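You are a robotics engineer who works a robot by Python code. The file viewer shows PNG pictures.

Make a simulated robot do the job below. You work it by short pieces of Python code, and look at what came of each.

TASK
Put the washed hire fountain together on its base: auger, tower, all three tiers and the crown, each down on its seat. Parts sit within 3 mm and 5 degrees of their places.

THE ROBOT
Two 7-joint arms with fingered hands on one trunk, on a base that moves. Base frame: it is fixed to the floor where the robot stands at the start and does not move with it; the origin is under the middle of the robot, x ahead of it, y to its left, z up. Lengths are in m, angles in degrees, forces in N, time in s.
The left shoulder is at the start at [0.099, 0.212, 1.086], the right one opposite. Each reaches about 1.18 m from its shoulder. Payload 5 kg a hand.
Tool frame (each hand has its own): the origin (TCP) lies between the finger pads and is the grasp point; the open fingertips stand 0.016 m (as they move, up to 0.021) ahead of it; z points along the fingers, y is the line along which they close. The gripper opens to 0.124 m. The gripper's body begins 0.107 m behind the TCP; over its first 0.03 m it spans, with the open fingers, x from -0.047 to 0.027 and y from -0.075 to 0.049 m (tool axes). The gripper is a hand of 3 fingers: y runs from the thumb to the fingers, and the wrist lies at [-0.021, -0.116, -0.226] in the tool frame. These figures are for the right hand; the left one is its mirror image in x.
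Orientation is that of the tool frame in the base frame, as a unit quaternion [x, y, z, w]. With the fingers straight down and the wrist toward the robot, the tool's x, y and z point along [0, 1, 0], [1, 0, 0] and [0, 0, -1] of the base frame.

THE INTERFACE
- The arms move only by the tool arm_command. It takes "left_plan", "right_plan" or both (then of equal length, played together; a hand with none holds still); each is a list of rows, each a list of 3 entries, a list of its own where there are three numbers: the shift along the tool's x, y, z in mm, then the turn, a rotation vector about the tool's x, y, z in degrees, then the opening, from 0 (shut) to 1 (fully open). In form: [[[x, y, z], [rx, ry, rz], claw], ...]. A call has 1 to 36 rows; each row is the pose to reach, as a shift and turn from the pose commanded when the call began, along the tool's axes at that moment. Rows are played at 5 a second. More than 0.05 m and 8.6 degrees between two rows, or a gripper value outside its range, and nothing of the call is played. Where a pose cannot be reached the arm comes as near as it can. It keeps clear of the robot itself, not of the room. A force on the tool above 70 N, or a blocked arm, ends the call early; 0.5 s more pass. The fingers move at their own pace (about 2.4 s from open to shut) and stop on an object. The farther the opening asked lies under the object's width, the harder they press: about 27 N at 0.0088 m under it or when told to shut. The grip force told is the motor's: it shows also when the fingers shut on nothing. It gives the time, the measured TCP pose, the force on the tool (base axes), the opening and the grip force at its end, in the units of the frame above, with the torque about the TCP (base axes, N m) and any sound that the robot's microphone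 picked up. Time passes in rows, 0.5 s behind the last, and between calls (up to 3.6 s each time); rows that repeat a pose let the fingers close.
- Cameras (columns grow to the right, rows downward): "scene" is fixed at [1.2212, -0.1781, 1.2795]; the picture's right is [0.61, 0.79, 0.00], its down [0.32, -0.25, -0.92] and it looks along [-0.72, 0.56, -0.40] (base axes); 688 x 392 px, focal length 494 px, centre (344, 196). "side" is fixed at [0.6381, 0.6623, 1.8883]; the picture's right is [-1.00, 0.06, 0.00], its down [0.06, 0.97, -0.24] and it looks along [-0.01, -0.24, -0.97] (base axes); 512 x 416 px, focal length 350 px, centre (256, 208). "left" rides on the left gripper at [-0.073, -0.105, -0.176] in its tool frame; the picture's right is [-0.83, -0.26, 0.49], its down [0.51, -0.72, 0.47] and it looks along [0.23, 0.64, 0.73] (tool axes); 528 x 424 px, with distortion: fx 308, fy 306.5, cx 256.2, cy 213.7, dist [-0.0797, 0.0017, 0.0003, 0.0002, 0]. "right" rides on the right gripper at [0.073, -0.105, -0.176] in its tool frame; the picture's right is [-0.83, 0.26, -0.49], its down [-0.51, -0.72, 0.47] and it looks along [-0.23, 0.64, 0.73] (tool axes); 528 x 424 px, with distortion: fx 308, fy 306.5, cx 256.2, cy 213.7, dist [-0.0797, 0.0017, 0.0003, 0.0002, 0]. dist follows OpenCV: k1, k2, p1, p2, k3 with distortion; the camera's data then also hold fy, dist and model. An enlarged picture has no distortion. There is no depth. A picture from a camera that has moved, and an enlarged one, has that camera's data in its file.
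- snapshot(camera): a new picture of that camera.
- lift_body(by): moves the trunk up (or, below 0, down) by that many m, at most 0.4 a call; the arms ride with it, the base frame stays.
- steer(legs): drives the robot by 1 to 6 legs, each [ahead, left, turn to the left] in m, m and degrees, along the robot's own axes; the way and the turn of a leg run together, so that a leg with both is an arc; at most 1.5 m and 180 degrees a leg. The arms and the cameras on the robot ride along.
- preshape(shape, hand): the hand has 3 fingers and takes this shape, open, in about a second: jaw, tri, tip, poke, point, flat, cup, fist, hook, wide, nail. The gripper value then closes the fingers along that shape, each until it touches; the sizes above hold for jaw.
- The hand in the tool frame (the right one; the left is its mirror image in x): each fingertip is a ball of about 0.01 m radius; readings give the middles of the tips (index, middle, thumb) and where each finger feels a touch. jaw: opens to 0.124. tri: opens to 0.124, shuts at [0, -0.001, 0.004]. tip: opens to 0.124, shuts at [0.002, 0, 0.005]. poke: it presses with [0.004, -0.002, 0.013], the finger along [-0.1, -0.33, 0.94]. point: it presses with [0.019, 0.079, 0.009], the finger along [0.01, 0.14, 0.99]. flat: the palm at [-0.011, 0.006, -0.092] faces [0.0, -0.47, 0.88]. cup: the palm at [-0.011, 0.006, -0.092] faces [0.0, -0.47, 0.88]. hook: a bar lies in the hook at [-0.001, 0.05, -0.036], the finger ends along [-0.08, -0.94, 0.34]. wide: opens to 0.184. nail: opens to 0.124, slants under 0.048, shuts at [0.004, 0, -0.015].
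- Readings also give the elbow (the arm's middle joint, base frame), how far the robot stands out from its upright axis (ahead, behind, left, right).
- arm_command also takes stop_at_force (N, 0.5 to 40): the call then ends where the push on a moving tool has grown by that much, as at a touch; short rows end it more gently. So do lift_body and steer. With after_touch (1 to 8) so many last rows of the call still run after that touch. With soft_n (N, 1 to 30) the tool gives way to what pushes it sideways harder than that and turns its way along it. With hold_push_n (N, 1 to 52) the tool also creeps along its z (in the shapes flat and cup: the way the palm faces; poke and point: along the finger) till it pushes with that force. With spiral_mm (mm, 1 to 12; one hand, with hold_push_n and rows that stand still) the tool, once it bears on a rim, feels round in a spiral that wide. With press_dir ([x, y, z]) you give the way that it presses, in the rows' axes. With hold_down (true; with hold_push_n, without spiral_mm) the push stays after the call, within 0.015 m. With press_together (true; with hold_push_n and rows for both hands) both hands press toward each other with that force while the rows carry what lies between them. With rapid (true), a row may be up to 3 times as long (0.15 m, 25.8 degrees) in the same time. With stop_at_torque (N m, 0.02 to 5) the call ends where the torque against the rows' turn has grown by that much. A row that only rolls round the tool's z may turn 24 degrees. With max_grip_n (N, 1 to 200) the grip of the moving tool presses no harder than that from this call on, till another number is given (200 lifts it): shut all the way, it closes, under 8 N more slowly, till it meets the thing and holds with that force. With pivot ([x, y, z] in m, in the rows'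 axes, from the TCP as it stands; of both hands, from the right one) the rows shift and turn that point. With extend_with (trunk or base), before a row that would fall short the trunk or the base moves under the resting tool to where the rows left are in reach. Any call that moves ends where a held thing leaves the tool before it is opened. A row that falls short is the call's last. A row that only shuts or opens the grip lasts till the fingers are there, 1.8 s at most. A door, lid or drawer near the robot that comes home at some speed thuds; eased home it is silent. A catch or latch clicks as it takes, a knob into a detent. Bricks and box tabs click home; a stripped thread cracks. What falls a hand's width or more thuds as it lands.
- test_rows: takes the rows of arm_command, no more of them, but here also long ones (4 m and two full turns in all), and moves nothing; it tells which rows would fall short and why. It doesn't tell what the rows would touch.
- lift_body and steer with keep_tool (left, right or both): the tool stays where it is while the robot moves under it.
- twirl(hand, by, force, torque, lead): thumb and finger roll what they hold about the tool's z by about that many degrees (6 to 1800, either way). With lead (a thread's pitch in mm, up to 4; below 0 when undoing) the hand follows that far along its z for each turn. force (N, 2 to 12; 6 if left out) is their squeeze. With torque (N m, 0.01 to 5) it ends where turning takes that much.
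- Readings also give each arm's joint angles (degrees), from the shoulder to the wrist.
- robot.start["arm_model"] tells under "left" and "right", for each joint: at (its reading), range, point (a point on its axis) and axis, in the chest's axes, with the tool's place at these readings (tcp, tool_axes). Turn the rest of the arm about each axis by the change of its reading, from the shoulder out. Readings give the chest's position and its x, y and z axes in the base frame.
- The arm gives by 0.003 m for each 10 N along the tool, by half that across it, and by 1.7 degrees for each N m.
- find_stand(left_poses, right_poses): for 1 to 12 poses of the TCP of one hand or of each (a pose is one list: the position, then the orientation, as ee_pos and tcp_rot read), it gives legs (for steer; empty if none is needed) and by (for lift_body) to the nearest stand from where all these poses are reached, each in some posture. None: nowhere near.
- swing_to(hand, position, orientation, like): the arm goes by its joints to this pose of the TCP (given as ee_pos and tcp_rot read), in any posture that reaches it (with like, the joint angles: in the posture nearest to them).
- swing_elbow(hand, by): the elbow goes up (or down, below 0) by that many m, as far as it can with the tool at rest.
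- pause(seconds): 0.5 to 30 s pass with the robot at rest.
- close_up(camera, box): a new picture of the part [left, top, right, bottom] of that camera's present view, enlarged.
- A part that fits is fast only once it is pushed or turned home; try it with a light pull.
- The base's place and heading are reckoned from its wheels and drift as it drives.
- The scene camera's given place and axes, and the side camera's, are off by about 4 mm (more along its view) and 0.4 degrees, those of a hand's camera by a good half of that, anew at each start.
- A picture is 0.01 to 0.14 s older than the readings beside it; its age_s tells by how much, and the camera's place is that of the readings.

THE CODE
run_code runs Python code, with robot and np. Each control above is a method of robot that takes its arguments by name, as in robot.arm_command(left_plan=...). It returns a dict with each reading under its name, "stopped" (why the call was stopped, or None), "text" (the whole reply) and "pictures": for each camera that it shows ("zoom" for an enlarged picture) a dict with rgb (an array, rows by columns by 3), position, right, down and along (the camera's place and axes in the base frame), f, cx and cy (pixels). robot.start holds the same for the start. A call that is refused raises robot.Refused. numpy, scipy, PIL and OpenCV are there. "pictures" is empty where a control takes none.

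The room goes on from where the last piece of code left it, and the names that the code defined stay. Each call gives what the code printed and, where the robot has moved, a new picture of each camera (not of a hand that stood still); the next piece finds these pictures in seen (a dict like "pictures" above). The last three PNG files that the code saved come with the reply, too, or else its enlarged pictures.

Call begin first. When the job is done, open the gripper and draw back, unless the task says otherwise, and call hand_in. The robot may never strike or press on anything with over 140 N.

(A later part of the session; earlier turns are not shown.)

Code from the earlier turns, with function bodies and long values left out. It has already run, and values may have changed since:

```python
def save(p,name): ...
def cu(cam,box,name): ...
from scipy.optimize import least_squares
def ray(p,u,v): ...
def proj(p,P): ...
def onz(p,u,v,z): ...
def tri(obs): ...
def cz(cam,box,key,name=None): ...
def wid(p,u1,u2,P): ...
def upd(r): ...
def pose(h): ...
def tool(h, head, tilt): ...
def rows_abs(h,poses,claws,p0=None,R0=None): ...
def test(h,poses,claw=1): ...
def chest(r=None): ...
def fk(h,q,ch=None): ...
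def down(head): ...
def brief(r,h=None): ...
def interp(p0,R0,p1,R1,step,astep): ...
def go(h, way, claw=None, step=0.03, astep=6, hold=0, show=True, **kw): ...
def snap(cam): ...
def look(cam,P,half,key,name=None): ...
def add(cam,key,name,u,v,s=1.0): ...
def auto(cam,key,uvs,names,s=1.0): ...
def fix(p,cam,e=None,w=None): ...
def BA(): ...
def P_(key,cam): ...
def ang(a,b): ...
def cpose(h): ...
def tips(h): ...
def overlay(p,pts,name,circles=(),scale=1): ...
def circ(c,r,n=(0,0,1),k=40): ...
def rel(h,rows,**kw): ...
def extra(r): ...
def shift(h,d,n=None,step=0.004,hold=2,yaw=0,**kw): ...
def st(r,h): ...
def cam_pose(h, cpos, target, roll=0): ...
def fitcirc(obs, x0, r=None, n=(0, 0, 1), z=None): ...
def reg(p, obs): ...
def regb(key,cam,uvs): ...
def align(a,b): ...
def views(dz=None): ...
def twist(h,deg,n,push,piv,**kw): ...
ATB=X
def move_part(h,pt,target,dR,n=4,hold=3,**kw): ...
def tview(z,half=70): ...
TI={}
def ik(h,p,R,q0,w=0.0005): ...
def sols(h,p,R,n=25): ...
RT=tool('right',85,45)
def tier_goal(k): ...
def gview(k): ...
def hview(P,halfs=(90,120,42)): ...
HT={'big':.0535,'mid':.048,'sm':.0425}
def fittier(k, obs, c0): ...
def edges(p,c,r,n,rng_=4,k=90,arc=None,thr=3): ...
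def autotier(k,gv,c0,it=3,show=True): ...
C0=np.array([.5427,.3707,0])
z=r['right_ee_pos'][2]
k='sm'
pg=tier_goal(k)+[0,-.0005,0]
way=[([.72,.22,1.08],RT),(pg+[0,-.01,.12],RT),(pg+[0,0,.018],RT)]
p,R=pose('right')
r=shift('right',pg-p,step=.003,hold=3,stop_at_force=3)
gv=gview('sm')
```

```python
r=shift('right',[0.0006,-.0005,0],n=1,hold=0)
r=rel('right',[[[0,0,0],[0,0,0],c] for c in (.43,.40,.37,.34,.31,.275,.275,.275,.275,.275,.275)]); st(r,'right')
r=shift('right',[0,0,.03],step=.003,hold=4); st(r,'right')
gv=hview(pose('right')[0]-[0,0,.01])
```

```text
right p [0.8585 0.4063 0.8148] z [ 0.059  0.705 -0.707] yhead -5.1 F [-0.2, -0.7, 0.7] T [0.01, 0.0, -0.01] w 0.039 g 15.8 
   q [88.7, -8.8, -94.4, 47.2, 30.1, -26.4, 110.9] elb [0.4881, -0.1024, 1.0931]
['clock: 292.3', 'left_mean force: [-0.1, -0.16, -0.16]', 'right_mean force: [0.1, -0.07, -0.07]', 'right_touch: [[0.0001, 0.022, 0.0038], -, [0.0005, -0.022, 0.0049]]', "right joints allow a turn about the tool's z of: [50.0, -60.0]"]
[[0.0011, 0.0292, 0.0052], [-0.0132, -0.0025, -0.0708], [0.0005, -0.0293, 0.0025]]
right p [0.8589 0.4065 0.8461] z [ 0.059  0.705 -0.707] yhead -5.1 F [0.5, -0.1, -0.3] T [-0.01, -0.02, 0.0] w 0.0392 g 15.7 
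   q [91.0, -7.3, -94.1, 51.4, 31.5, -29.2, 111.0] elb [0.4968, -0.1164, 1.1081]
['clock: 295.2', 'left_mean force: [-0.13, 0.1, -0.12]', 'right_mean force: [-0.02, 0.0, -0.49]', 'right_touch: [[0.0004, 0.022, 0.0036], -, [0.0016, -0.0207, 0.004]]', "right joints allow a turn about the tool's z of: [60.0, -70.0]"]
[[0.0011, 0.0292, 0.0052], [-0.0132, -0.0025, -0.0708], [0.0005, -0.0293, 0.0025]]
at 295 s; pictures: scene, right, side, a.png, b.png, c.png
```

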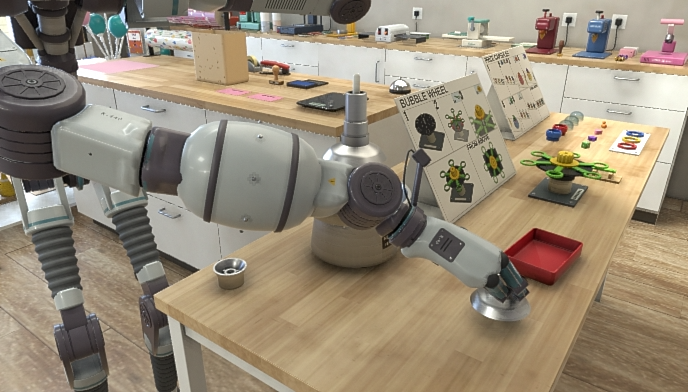

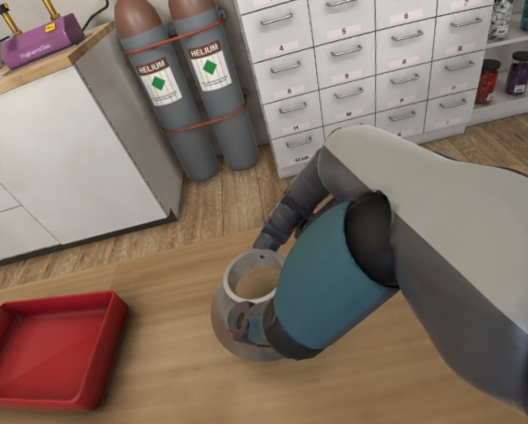

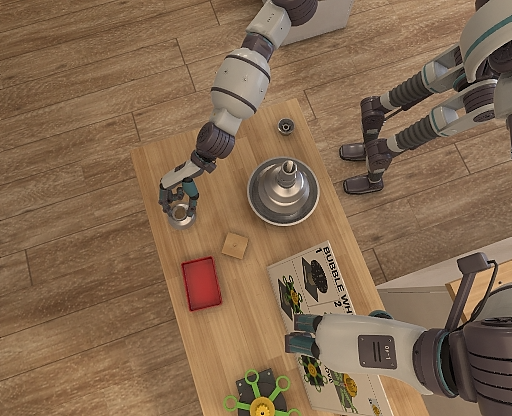

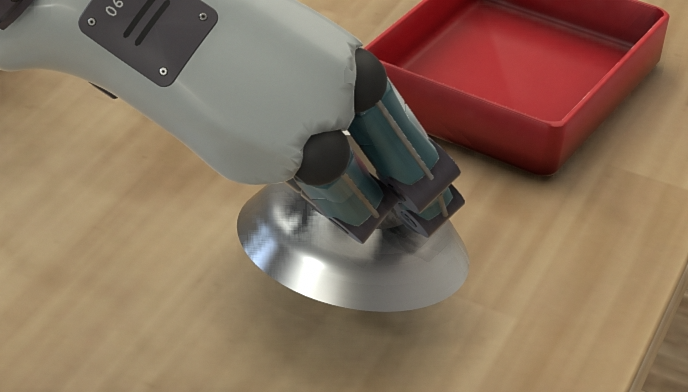

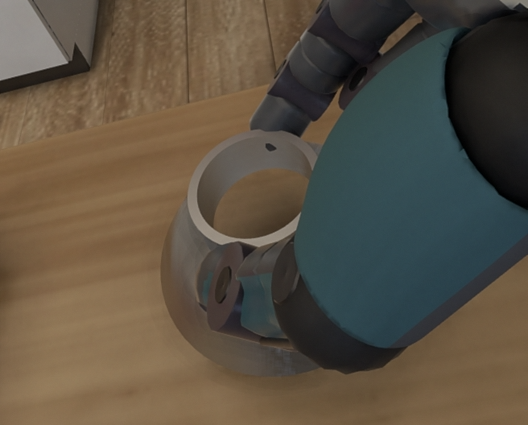

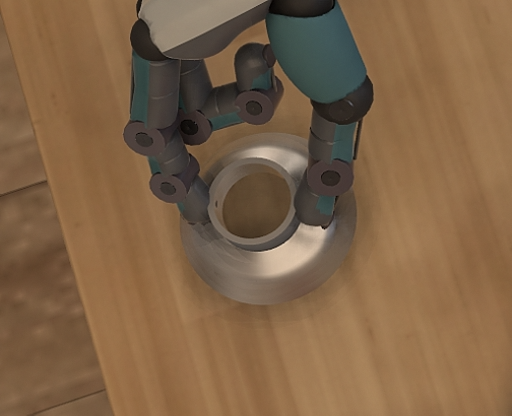

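```python
r=go('right',[([.85,.38,1.0],RT),([.78,.33,1.185],RT),([.5422,.3668,1.18],RT)],step=.018,hold=5); st(r,'right')
z=r['right_ee_pos'][2]
gv=hview(C0+[0,0,z-.02],(70,100,42)); x=autotier('sm',gv,C0+[0,0,z+.003],it=4)
```

```text
right p [0.5419 0.367  1.1808] z [ 0.068  0.701 -0.71 ] yhead -5.2 F [-0.4, 0.2, -0.1] T [0.02, 0.0, -0.01] w 0.039 g 15.3 
   q [112.7, 5.1, -85.2, 116.7, 38.2, -79.3, 135.8] elb [0.5411, -0.2181, 1.2911]
right p [0.5419 0.367  1.1808] z [ 0.068  0.701 -0.71 ] yhead -5.2 F [-0.4, 0.2, -0.1] T [0.02, 0.0, -0.01] w 0.039 g 15.3 
   q [112.7, 5.1, -85.2, 116.7, 38.2, -79.3, 135.8] elb [0.5411, -0.2181, 1.2911]
['clock: 303.7', 'left_mean force: [-0.13, 0.18, -0.27]', 'right_mean force: [0.02, -0.44, -0.46]', 'right_touch: [[-0.0001, 0.0214, 0.0046], -, [0.0004, -0.0213, 0.004]]', "right joints allow a turn about the tool's z of: [60.0, -360.0]"]
[[0.0011, 0.0292, 0.0052], [-0.0132, -0.0025, -0.0708], [0.0005, -0.0293, 0.0025]]
centre [0.5427 0.3705 1.1844] off mm [-0.0352 -0.2281] tilt deg [-0.2678  0.6314] h 0.0394 n [45, 49, 35] med 0.23
at 304 s; pictures: scene, right, side, c.png, a.png, b.png
```

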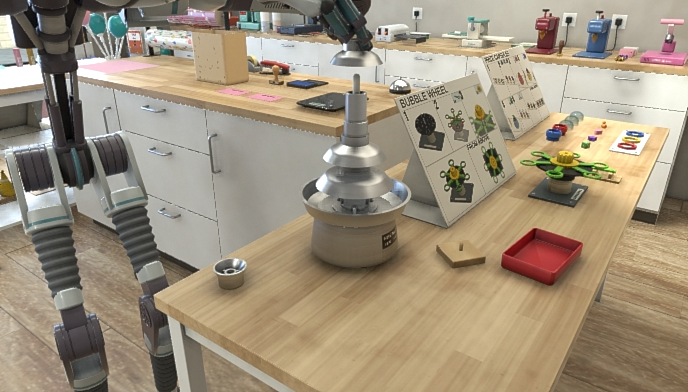

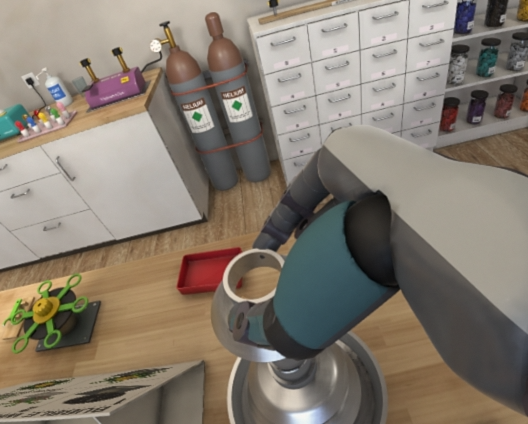

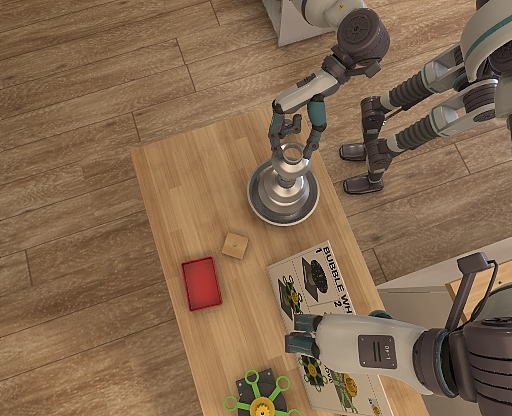

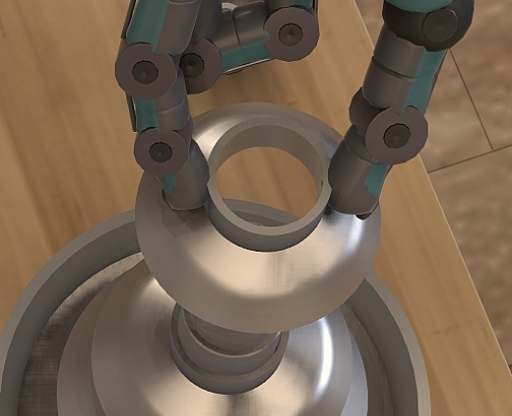

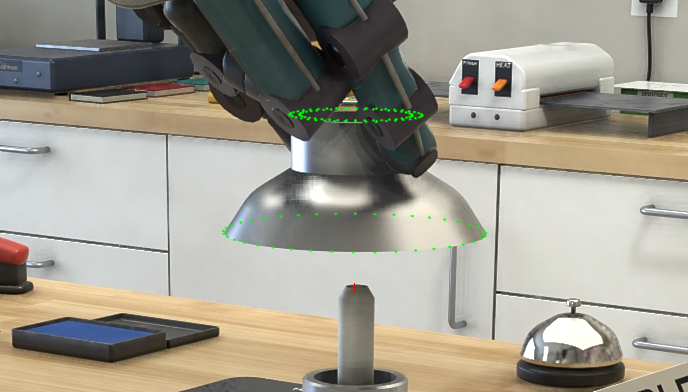

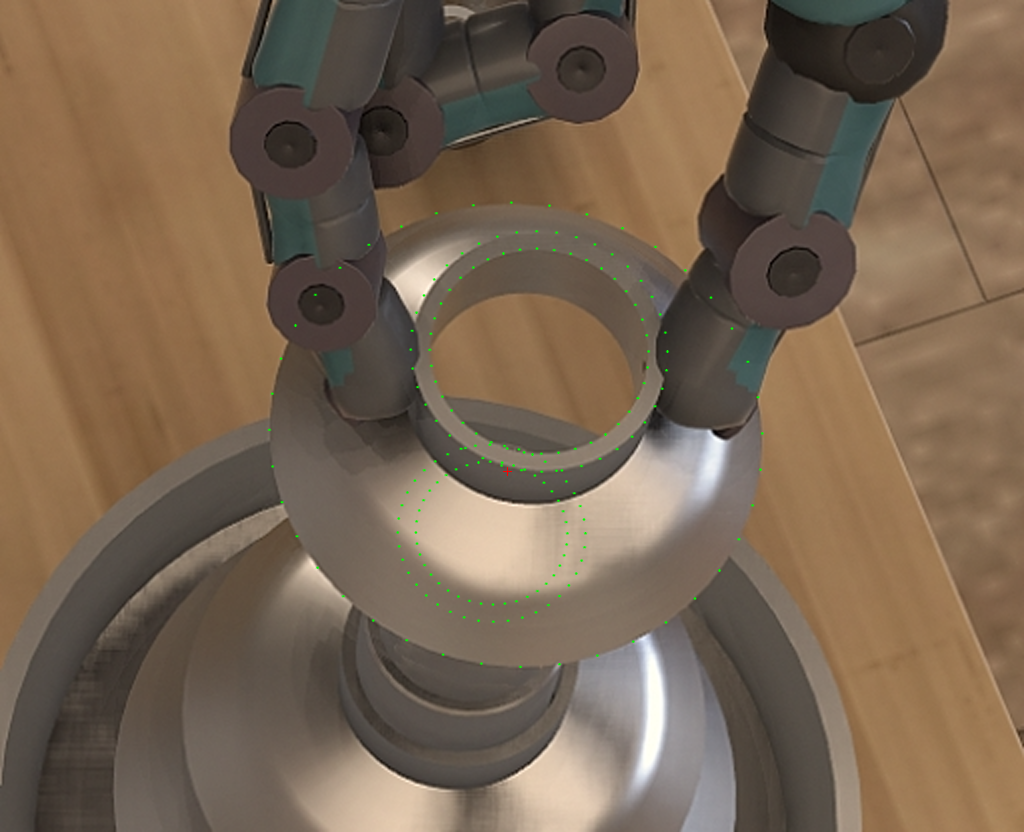

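```python
r=shift('right',[0,0,1.118-x[2]],step=.004,hold=1,stop_at_force=2.5)
r=rel('right',[[[0,0,0],[0,0,0],.302]]*6); st(r,'right')
z=r['right_ee_pos'][2]
gv=hview(C0+[0,0,z-.01],(70,100,42)); x=autotier('sm',gv,C0+[0,0,z+.003],it=4)
```

```text
right p [0.5419 0.3669 1.1121] z [ 0.069  0.702 -0.709] yhead -5.2 F [-0.5, 0.5, 0.0] T [0.0, 0.04, -0.01] w 0.0398 g 8.1 
   q [108.6, 5.3, -90.4, 116.7, 31.5, -77.3, 138.2] elb [0.5401, -0.221, 1.251]
['clock: 309.2', 'left_mean force: [-0.02, -0.04, 0.04]', 'right_mean force: [-0.1, -0.15, -0.8]', 'right_touch: [[0.0004, 0.0224, 0.0038], -, [0.0011, -0.0221, 0.0041]]', "right joints allow a turn about the tool's z of: [70.0, -360.0]"]
[[0.0011, 0.0292, 0.0052], [-0.0128, -0.0033, -0.0698], [0.0009, -0.0301, 0.0032]]
centre [0.5427 0.3709 1.1169] off mm [0.0087 0.1778] tilt deg [-0.7085  0.3384] h 0.0395 n [45, 49, 35] med 0.21
at 309 s; pictures: scene, right, side, c.png, a.png, b.png
```

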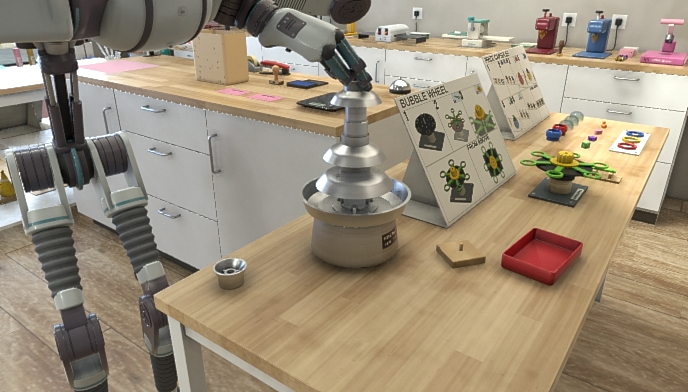

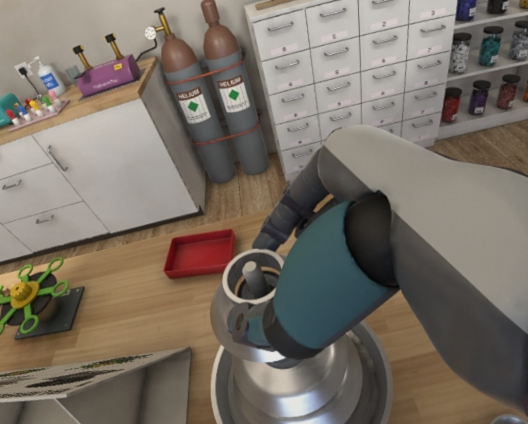

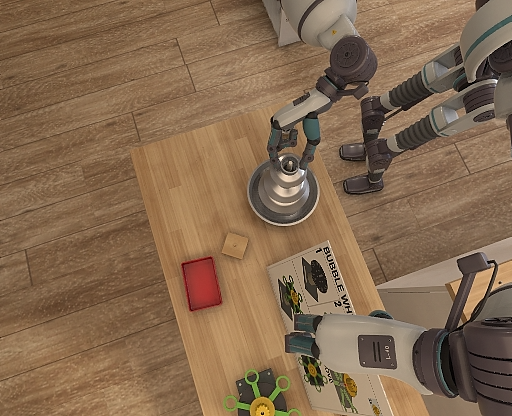

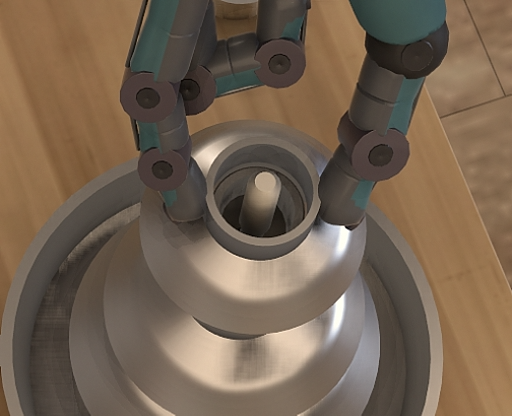

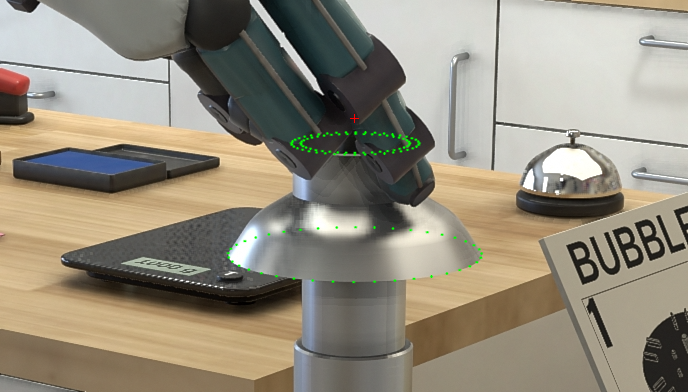

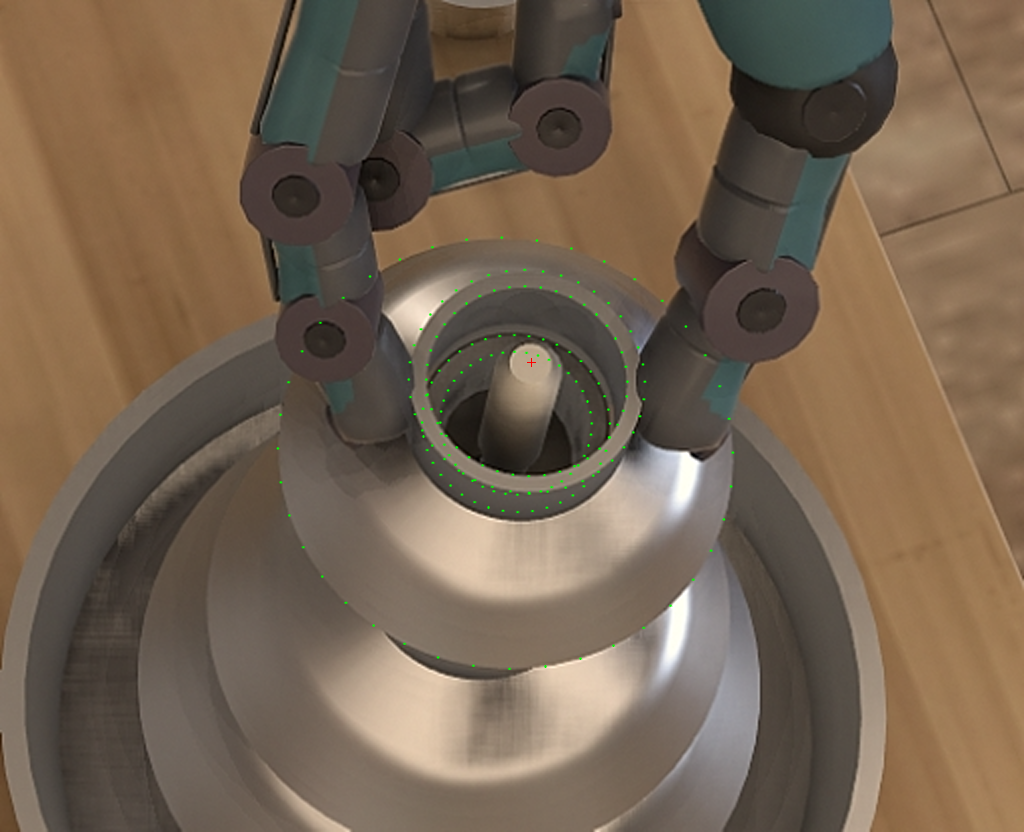

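```python
r=shift('right',[0,0,-.060],step=.002,hold=2,stop_at_force=3); st(r,'right')
z=r['right_ee_pos'][2]
gv=hview(C0+[0,0,z-.01],(70,100,42)); x=autotier('sm',gv,C0+[0,0,z+.003],it=4)
```

```text
right p [0.541  0.3675 1.0612] z [ 0.068  0.702 -0.709] yhead -5.1 F [0.9, 0.2, 0.5] T [0.0, -0.01, 0.0] w 0.0402 g 8.1 
   q [104.9, 5.5, -94.3, 116.0, 25.9, -75.5, 139.8] elb [0.5315, -0.2201, 1.2187]
STOPPED stopped in row 29 (right hand): the force on the tool changed by as much as was asked; the commanded pose now lies on the row's line, as far along as the tool got
['clock: 315.4', 'right_touch: [[0.0002, 0.0228, 0.0031], -, [0.001, -0.0204, 0.0041]]', "right joints allow a turn about the tool's z of: [70.0, -360.0]", "stopped in row 29 (right hand): the force on the tool changed by as much as was asked; the commanded pose now lies on the row's line, as far along as the tool got"]
[[0.0011, 0.0292, 0.0052], [-0.0131, -0.0029, -0.0711], [0.001, -0.0296, 0.0034]]
centre [0.5425 0.37   1.0637] off mm [-0.2298 -0.7262] tilt deg [0.0628 0.258 ] h 0.0386 n [44, 48, 30] med 0.23
at 315 s; pictures: scene, right, side, c.png, a.png, b.png
```

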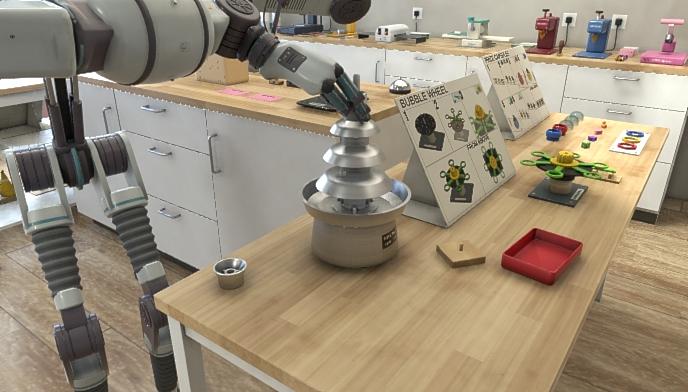

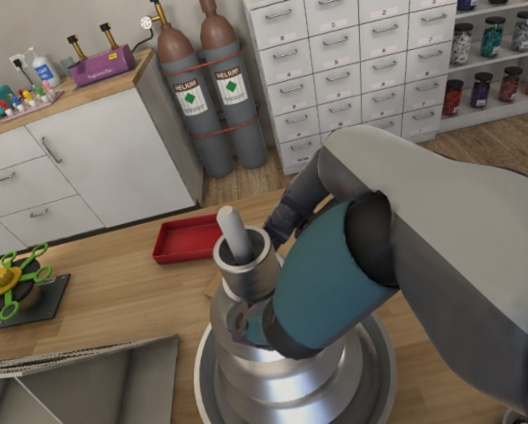

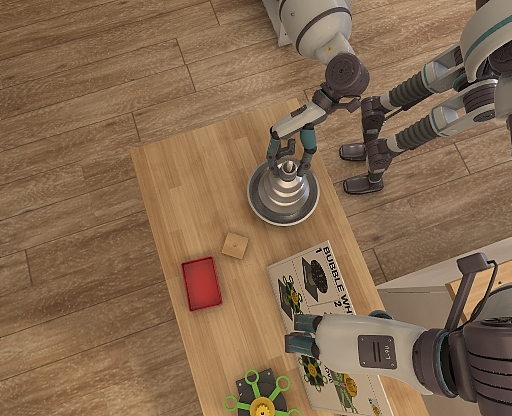

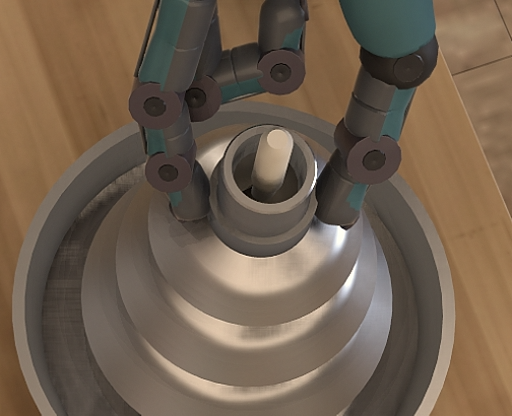

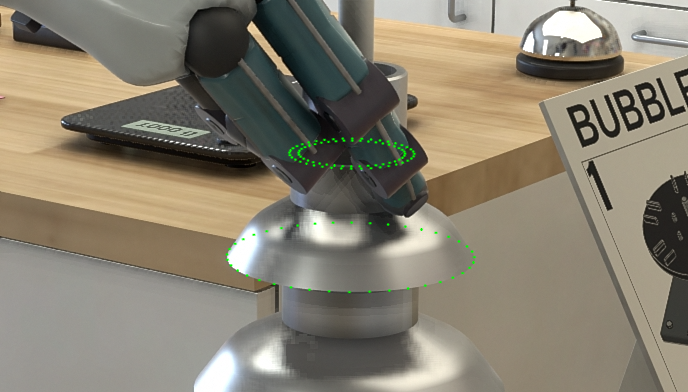

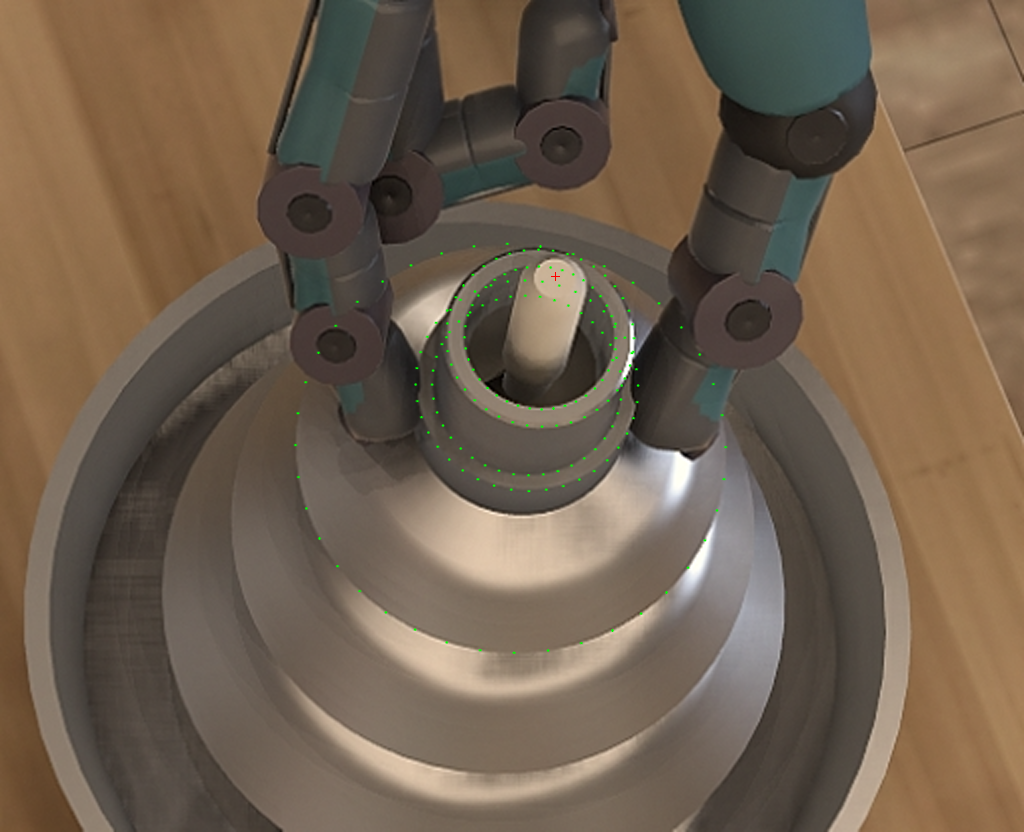

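```python
r=shift('right',[0,0,-.004],step=.0005,hold=0,stop_at_force=2.5); brief(r,'right')
r=rel('right',[[[0,0,0],[0,0,0],c] for c in (.35,.40,.47,.55,.55,.55)])
p,R=pose('right')
r=go('right',[(p+R.apply([0,0,-.03]),RT),(p+R.apply([0,0,-.13]),RT)],step=.01,hold=1,stop_at_force=4)
r=go('right',[([.66,.12,1.15],RT)],step=.025,hold=3)
gv=hview(C0+[0,0,1.05],(70,100,42)); x=autotier('sm',gv,C0+[0,0,1.0637],it=4,show=False)
look('scene',C0+[0,0,1.01],140,'tmp','a.png')
look('side',[.507,.119,.81],42,'cr_t'); ps=P_('cr_s','scene'); pt=P_('cr_t','side')
xc,e=fitcirc([(ps,[(247,163),(370,96),(451,133),(325,201)])],[.506,.119,.812,.0287]); print(xc,e)
overlay(pt,[],'b.png',[circ([.5063,.119,.812],.0287)],2); overlay(ps,[],'c.png',[circ([.5063,.119,.812],.0287)],2)
```

```text
right p [0.5422 0.3667 1.0611] z [ 0.068  0.703 -0.707] yhead -5.3 F [0.5, 0.2, 1.7] T [-0.02, -0.01, 0.01] w 0.0402 g 8.8 
   q [104.8, 5.4, -94.2, 115.9, 25.9, -75.6, 139.7] elb [0.5337, -0.2204, 1.2158]
STOPPED stopped in row 3 (right hand): the force on the tool changed by as much as was asked; the commanded pose now lies on the row's line, as far along as the tool got
right p [0.5314 0.2761 1.1522] z [ 0.059  0.707 -0.704] yhead -4.8 F [0.4, 0.4, 0.0] T [0.0, 0.03, 0.04] w 0.0669 g 0.1 
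   q [111.0, 16.6, -86.9, 127.8, 36.3, -77.5, 136.6] elb [0.5305, -0.3134, 1.2722]
right p [0.6599 0.1195 1.1518] z [ 0.054  0.701 -0.711] yhead -4.7 F [0.4, -0.1, 0.5] T [0.0, 0.01, 0.0] w 0.067 g 0.1 
   q [111.3, 38.4, -86.9, 123.3, 45.1, -57.2, 118.4] elb [0.4567, -0.4793, 1.2761]
centre [0.5422 0.3706 1.0642] off mm [-0.4839 -0.0504] tilt deg [-0.0906  0.3171] h 0.0392 n [42, 53, 31] med 0.24
[0.5043 0.1184 0.8126 0.0292] 0.8350470986708793
at 327 s; pictures: scene, right, side, a.png, b.png, c.png
```

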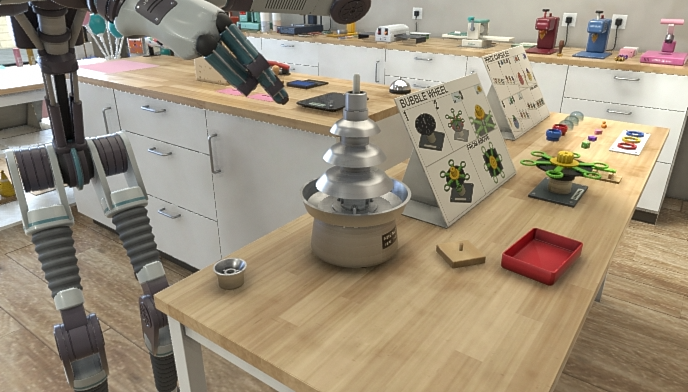

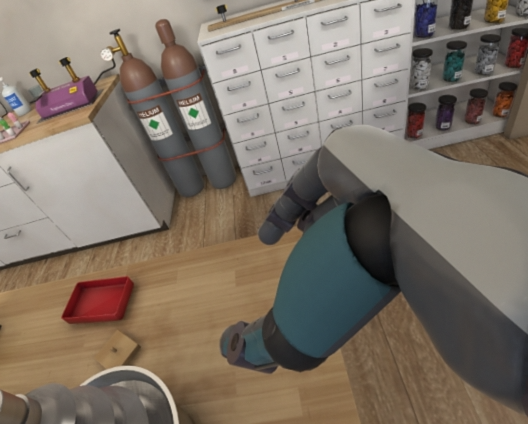

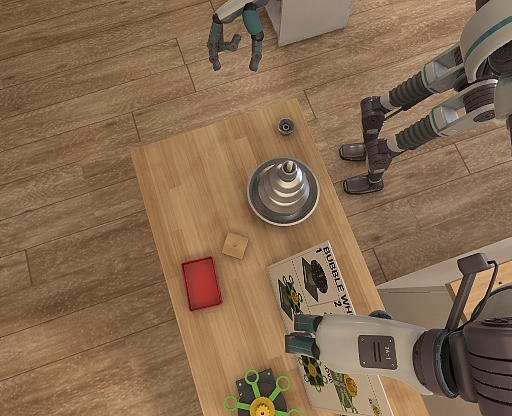

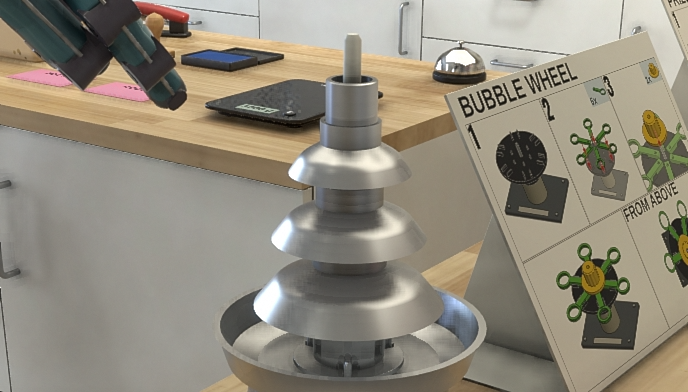

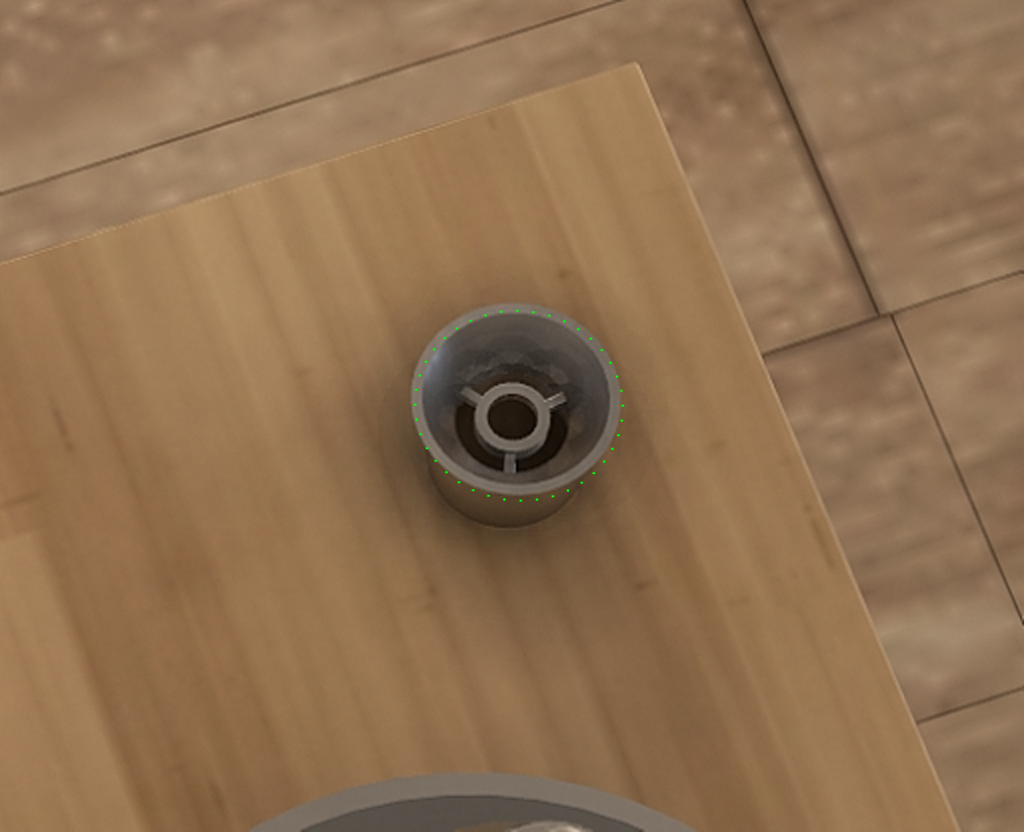

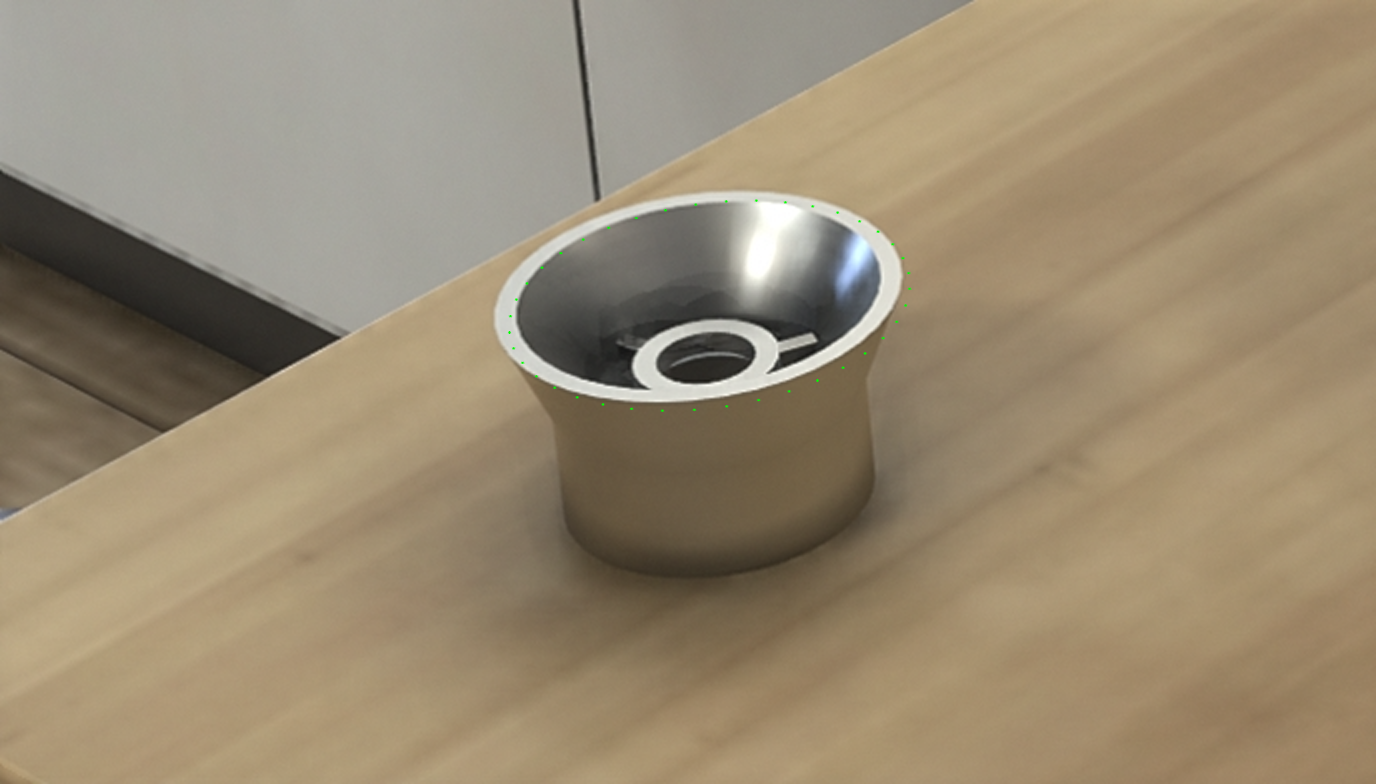

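```python
xc,e=fitcirc([(ps,[(247,161),(370,95.5),(451,137),(330,201)]),(pt,[(205.5,199),(256,152),(310.5,200),(260,247)])],[.506,.118,.814,.0287])
for i in range(2):
    xc,e=fitcirc([(ps,edges(ps,xc[:3],xc[3],(0,0,1),2.5)),(pt,edges(pt,xc[:3],xc[3],(0,0,1),2))],xc)
print('rim',xc,e)
xb,e=fitcirc([(ps,[(283,258),(300,279),(342,288),(400,275),(437,240)]),(pt,[(256,264),(225,250),(285,249)])],[xc[0],xc[1],.777,.0228]); print('foot',xb,e)
xr,e=fitcirc([(ps,[(316,184),(360,159.5),(389.5,176)]),(pt,[(237,209),(256,191),(275,209),(256,226)])],[xc[0],xc[1],.8,.0105]); print('ring',xr,e)
TI['cr']=dict(c=xc[:3].copy(),ro=xc[3],ri=xc[3]-.003,rs=xb[3]); HT['cr']=xc[2]-xb[2]
pg=tier_goal('cr')+[0,-.0005,0]; print(pg)
way=[([.56,.10,1.02],RT),(pg+[0,-.005,.08],RT),(pg+[0,0,.02],RT)]
print(test('right',way+[(pg,RT),(pg+[0,0,.36],RT),([.5422,.3668,1.18],RT)]))
```

```text
rim [0.5068 0.1175 0.8143 0.029 ] 1.7596502761962494
foot [0.506  0.1176 0.7801 0.0225] 1.3306614931909635
ring [0.5067 0.1175 0.8029 0.0106] 1.2631098071357783
[0.5066 0.1142 0.8122]
every row is in reach
right fingertips at the last pose, as now bent (base frame): [[0.589, 0.367, 1.175], [0.536, 0.318, 1.209], [0.5, 0.374, 1.175]]
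at 327 s; pictures: scene, side
```

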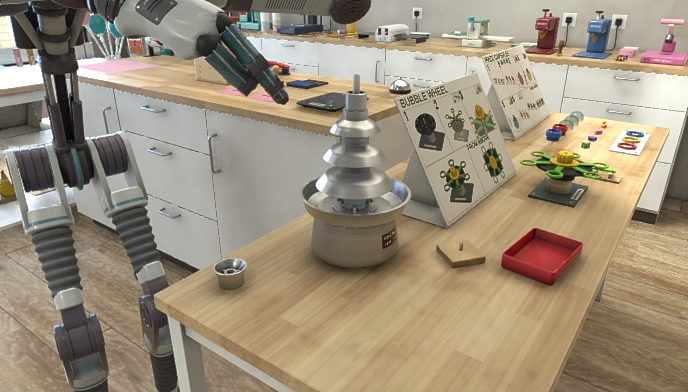

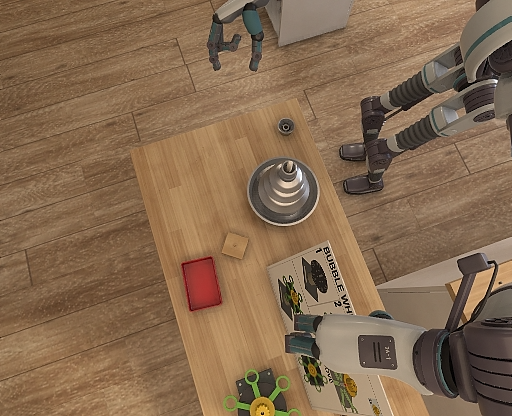

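```python
pg=pg+[0,0,.001]
r=go('right',way,claw=.58,step=.022,hold=4)
p,R=pose('right')
r=shift('right',pg-p,step=.003,hold=3,stop_at_force=3); st(r,'right'); print(pg,tips('right'))
gv=gview('cr')
```

```text
right p [0.509  0.1154 0.8294] z [ 0.068  0.706 -0.705] yhead -5.5 F [-0.5, -0.6, 0.3] T [-0.01, 0.02, 0.0] w 0.0713 g 0.1 
   q [78.2, 38.7, -100.8, 127.2, -5.7, -58.0, 135.4] elb [0.3825, -0.4835, 1.0544]
right p [0.5085 0.1137 0.813 ] z [ 0.068  0.706 -0.705] yhead -5.5 F [0.5, -0.4, 0.3] T [-0.01, -0.01, 0.0] w 0.0713 g 0.1 
   q [76.3, 38.7, -100.7, 125.8, -7.6, -56.9, 135.6] elb [0.3692, -0.4839, 1.0464]
['clock: 333.9', 'left_mean force: [0.11, -0.18, -0.08]', 'right_mean force: [-0.3, -0.12, 0.08]', "right joints allow a turn about the tool's z of: [100.0, -60.0]"]
[[-0.0003, 0.0448, 0.0047], [-0.0131, -0.004, -0.0567], [-0.0003, -0.0474, 0.0043]]
[0.5066 0.1142 0.8132] [[0.5534 0.1125 0.8095]
 [0.4998 0.0649 0.8437]
 [0.4616 0.121  0.8097]]
at 334 s; pictures: scene, right, side, a.png, b.png, c.png
```

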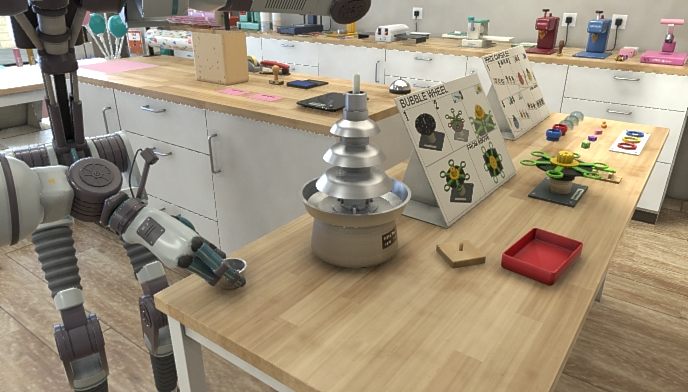

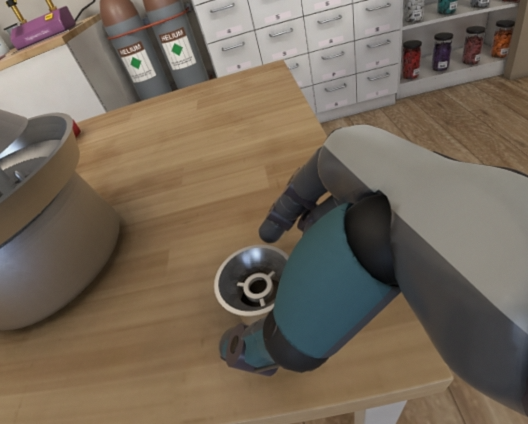

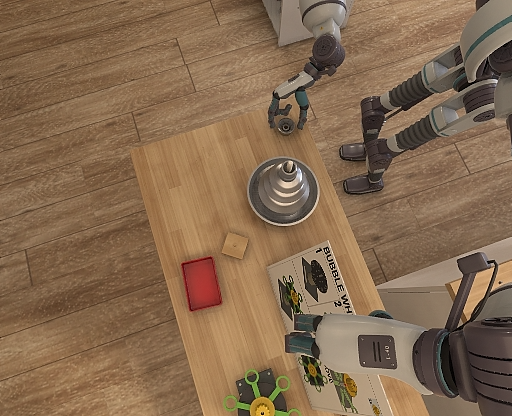

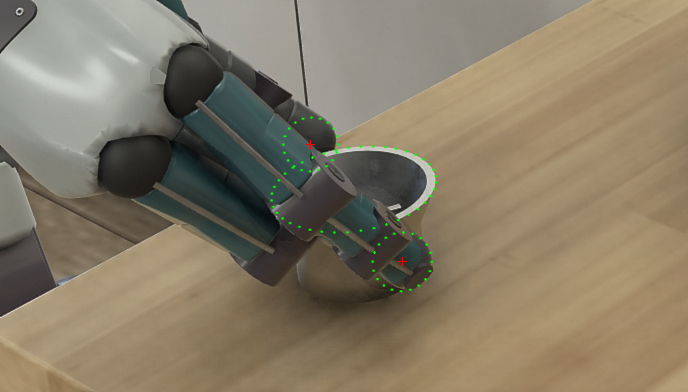

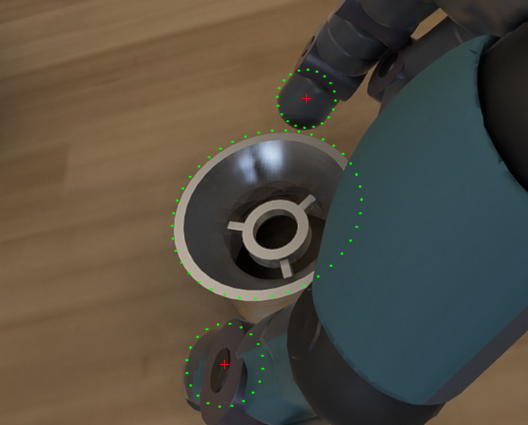

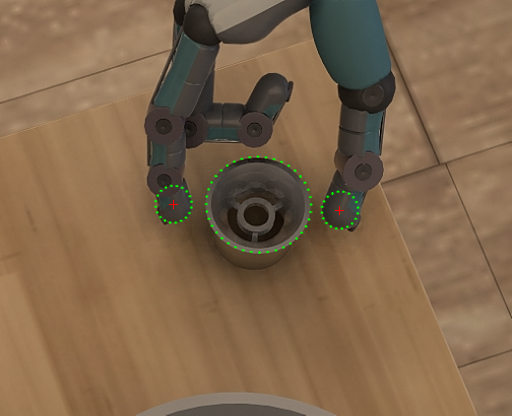

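```python
r=shift('right',[-.0008,.0005,0],n=1,hold=0)
r=rel('right',[[[0,0,0],[0,0,0],c] for c in (.53,.50,.47,.44,.41,.38,.38,.38,.38,.38,.38)]); st(r,'right')
gv=gview('cr')
```

```text
right p [0.507 0.113 0.813] z [ 0.068  0.706 -0.705] yhead -5.5 F [0.6, 0.4, 0.1] T [0.01, -0.02, 0.0] w 0.0495 g 7.4 
   q [76.3, 38.6, -100.7, 125.8, -7.6, -57.0, 135.6] elb [0.3749, -0.4796, 1.0469]
['clock: 337.3', 'left_mean force: [-0.05, 0.22, -0.08]', 'right_mean force: [-0.02, 0.01, -0.12]', 'right_touch: [[0.0008, 0.0273, 0.0007], -, [0.0039, -0.0295, 0.0026]]', "right joints allow a turn about the tool's z of: [100.0, -60.0]"]
[[-0.0005, 0.0347, 0.0055], [-0.0138, -0.0036, -0.0704], [0.0001, -0.0374, 0.0039]]
at 337 s; pictures: scene, right, side, a.png, b.png, c.png
```

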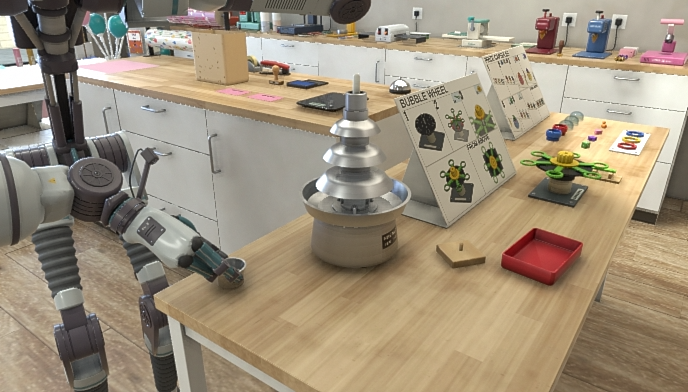

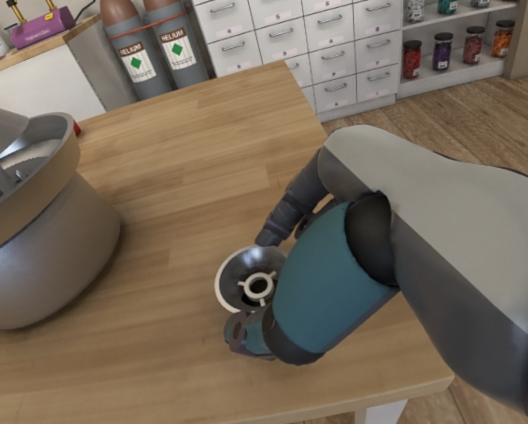

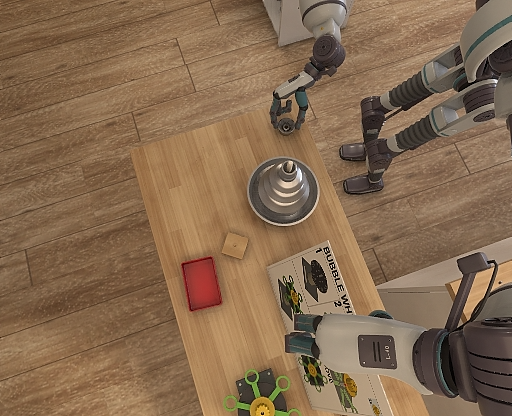

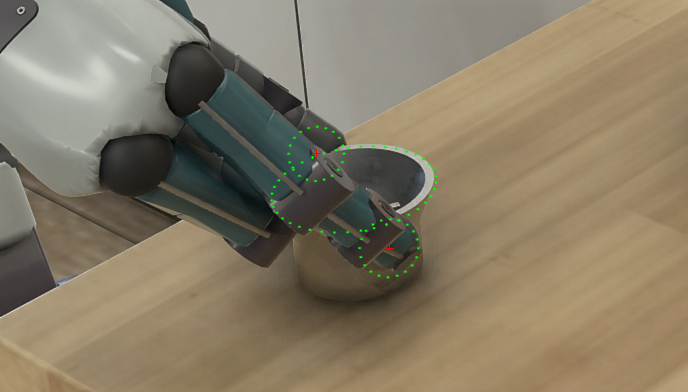

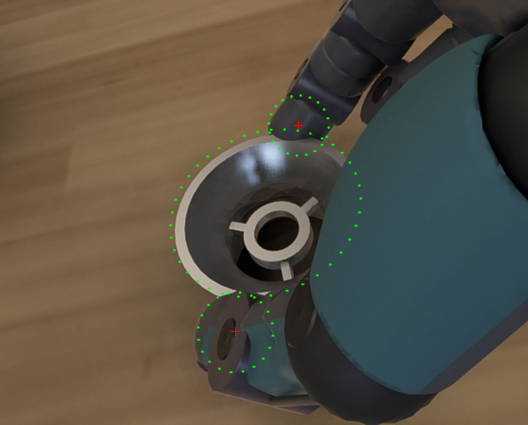

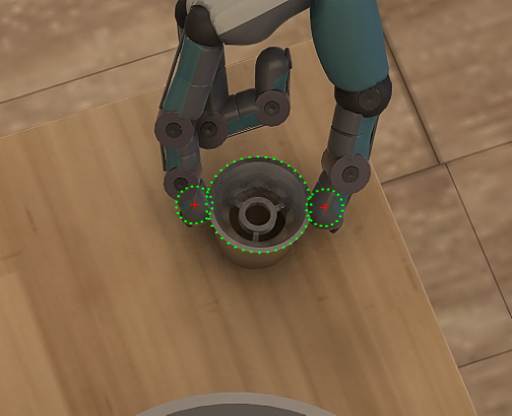

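```python
def autocrown(gv,c0,it=4,show=True,tilt0=(0,0)):
    T=TI['cr']; x=np.r_[c0,tilt0]
    def mk(x):
        n=np.array([x[3],x[4],1]);n/=np.linalg.norm(n); c=x[:3]
        return {'out':(c,.029,n),'sk':(c-n*.0345,.0226,n),'ring':(c-n*.0114,.0106,n),'hole':(c-n*.0114,.007,n)}
    spec=[(gv[0],'sk',[(10,170)],8),(gv[2],'out',[(25,155),(205,335)],5),(gv[2],'sk',[(45,135)],4),(gv[2],'ring',None,3)]
    for j in range(it):
        M=mk(x); obs=[(p,kind,edges(p,*M[kind],rng_=max(2,rg/(j+1)),arc=arc,k=60)) for p,kind,arc,rg in (spec if j else spec[:2])]
        def res(y):
            M=mk(y);out=[]
            for p,kind,uvs in obs:
                if not len(uvs): continue
                C=proj(p,circ(*M[kind],360)); U=np.array(uvs)
                i=np.argmin(((U[:,None]-C[None])**2).sum(2),1); t=C[(i+1)%360]-C[i-1]; t/=np.linalg.norm(t,axis=1)[:,None]; w=U-C[i]
                out+=list(w[:,0]*t[:,1]-w[:,1]*t[:,0])
            return np.r_[out,y[3:5]/.05]
        x0=x.copy(); s=least_squares(lambda y:res(x0+y-1),np.ones(5),x_scale=[.001]*3+[.01]*2,diff_step=1e-5,loss='soft_l1',f_scale=.7); x=x0+s.x-1
    M=mk(x)
    print('rim',x[:3],'foot off mm',(M['sk'][0][:2]-C0[:2])*1000,'ring off',(M['ring'][0][:2]-C0[:2])*1000,'tilt deg',np.degrees(x[3:5]),'n',[len(o[2]) for o in obs],'med %.2f'%np.median(np.abs(s.fun)))
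    if show:
        overlay(gv[0],[ATB],'a.png',[circ(*M[k]) for k in('out','sk')]); overlay(gv[2],[ATB],'b.png',[circ(*M[k]) for k in('out','sk','ring')],2)
    return x
r=shift('right',[0,0,.03],step=.003,hold=6); st(r,'right')
p,R=pose('right'); c=p+[0,.004,.001]
gv=hview(c,(57,100,42)); x=autocrown(gv,c)
```

```text
right p [0.5076 0.1141 0.8431] z [ 0.068  0.706 -0.705] yhead -5.5 F [0.0, 0.7, -0.4] T [-0.01, -0.02, 0.02] w 0.0495 g 6.5 
   q [78.5, 39.1, -100.0, 128.7, -4.4, -59.0, 134.5] elb [0.3779, -0.486, 1.0589]
['clock: 340.6', 'left_mean force: [0.02, 0.01, -0.04]', 'right_mean force: [0.0, 0.1, -0.61]', 'right_touch: [[0.0014, 0.0279, 0.0006], -, [0.0039, -0.0294, 0.0026]]', "right joints allow a turn about the tool's z of: [100.0, -330.0]"]
[[-0.0005, 0.0347, 0.0055], [-0.0138, -0.0036, -0.0704], [0.0001, -0.0374, 0.0039]]
rim [0.5069 0.1177 0.8458] foot off mm [ -35.356  -253.3136] ring off [ -35.6464 -253.0746] tilt deg [-0.7204  0.5928] n [20, 42, 13, 52] med 0.47
at 341 s; pictures: scene, right, side, c.png, a.png, b.png
```

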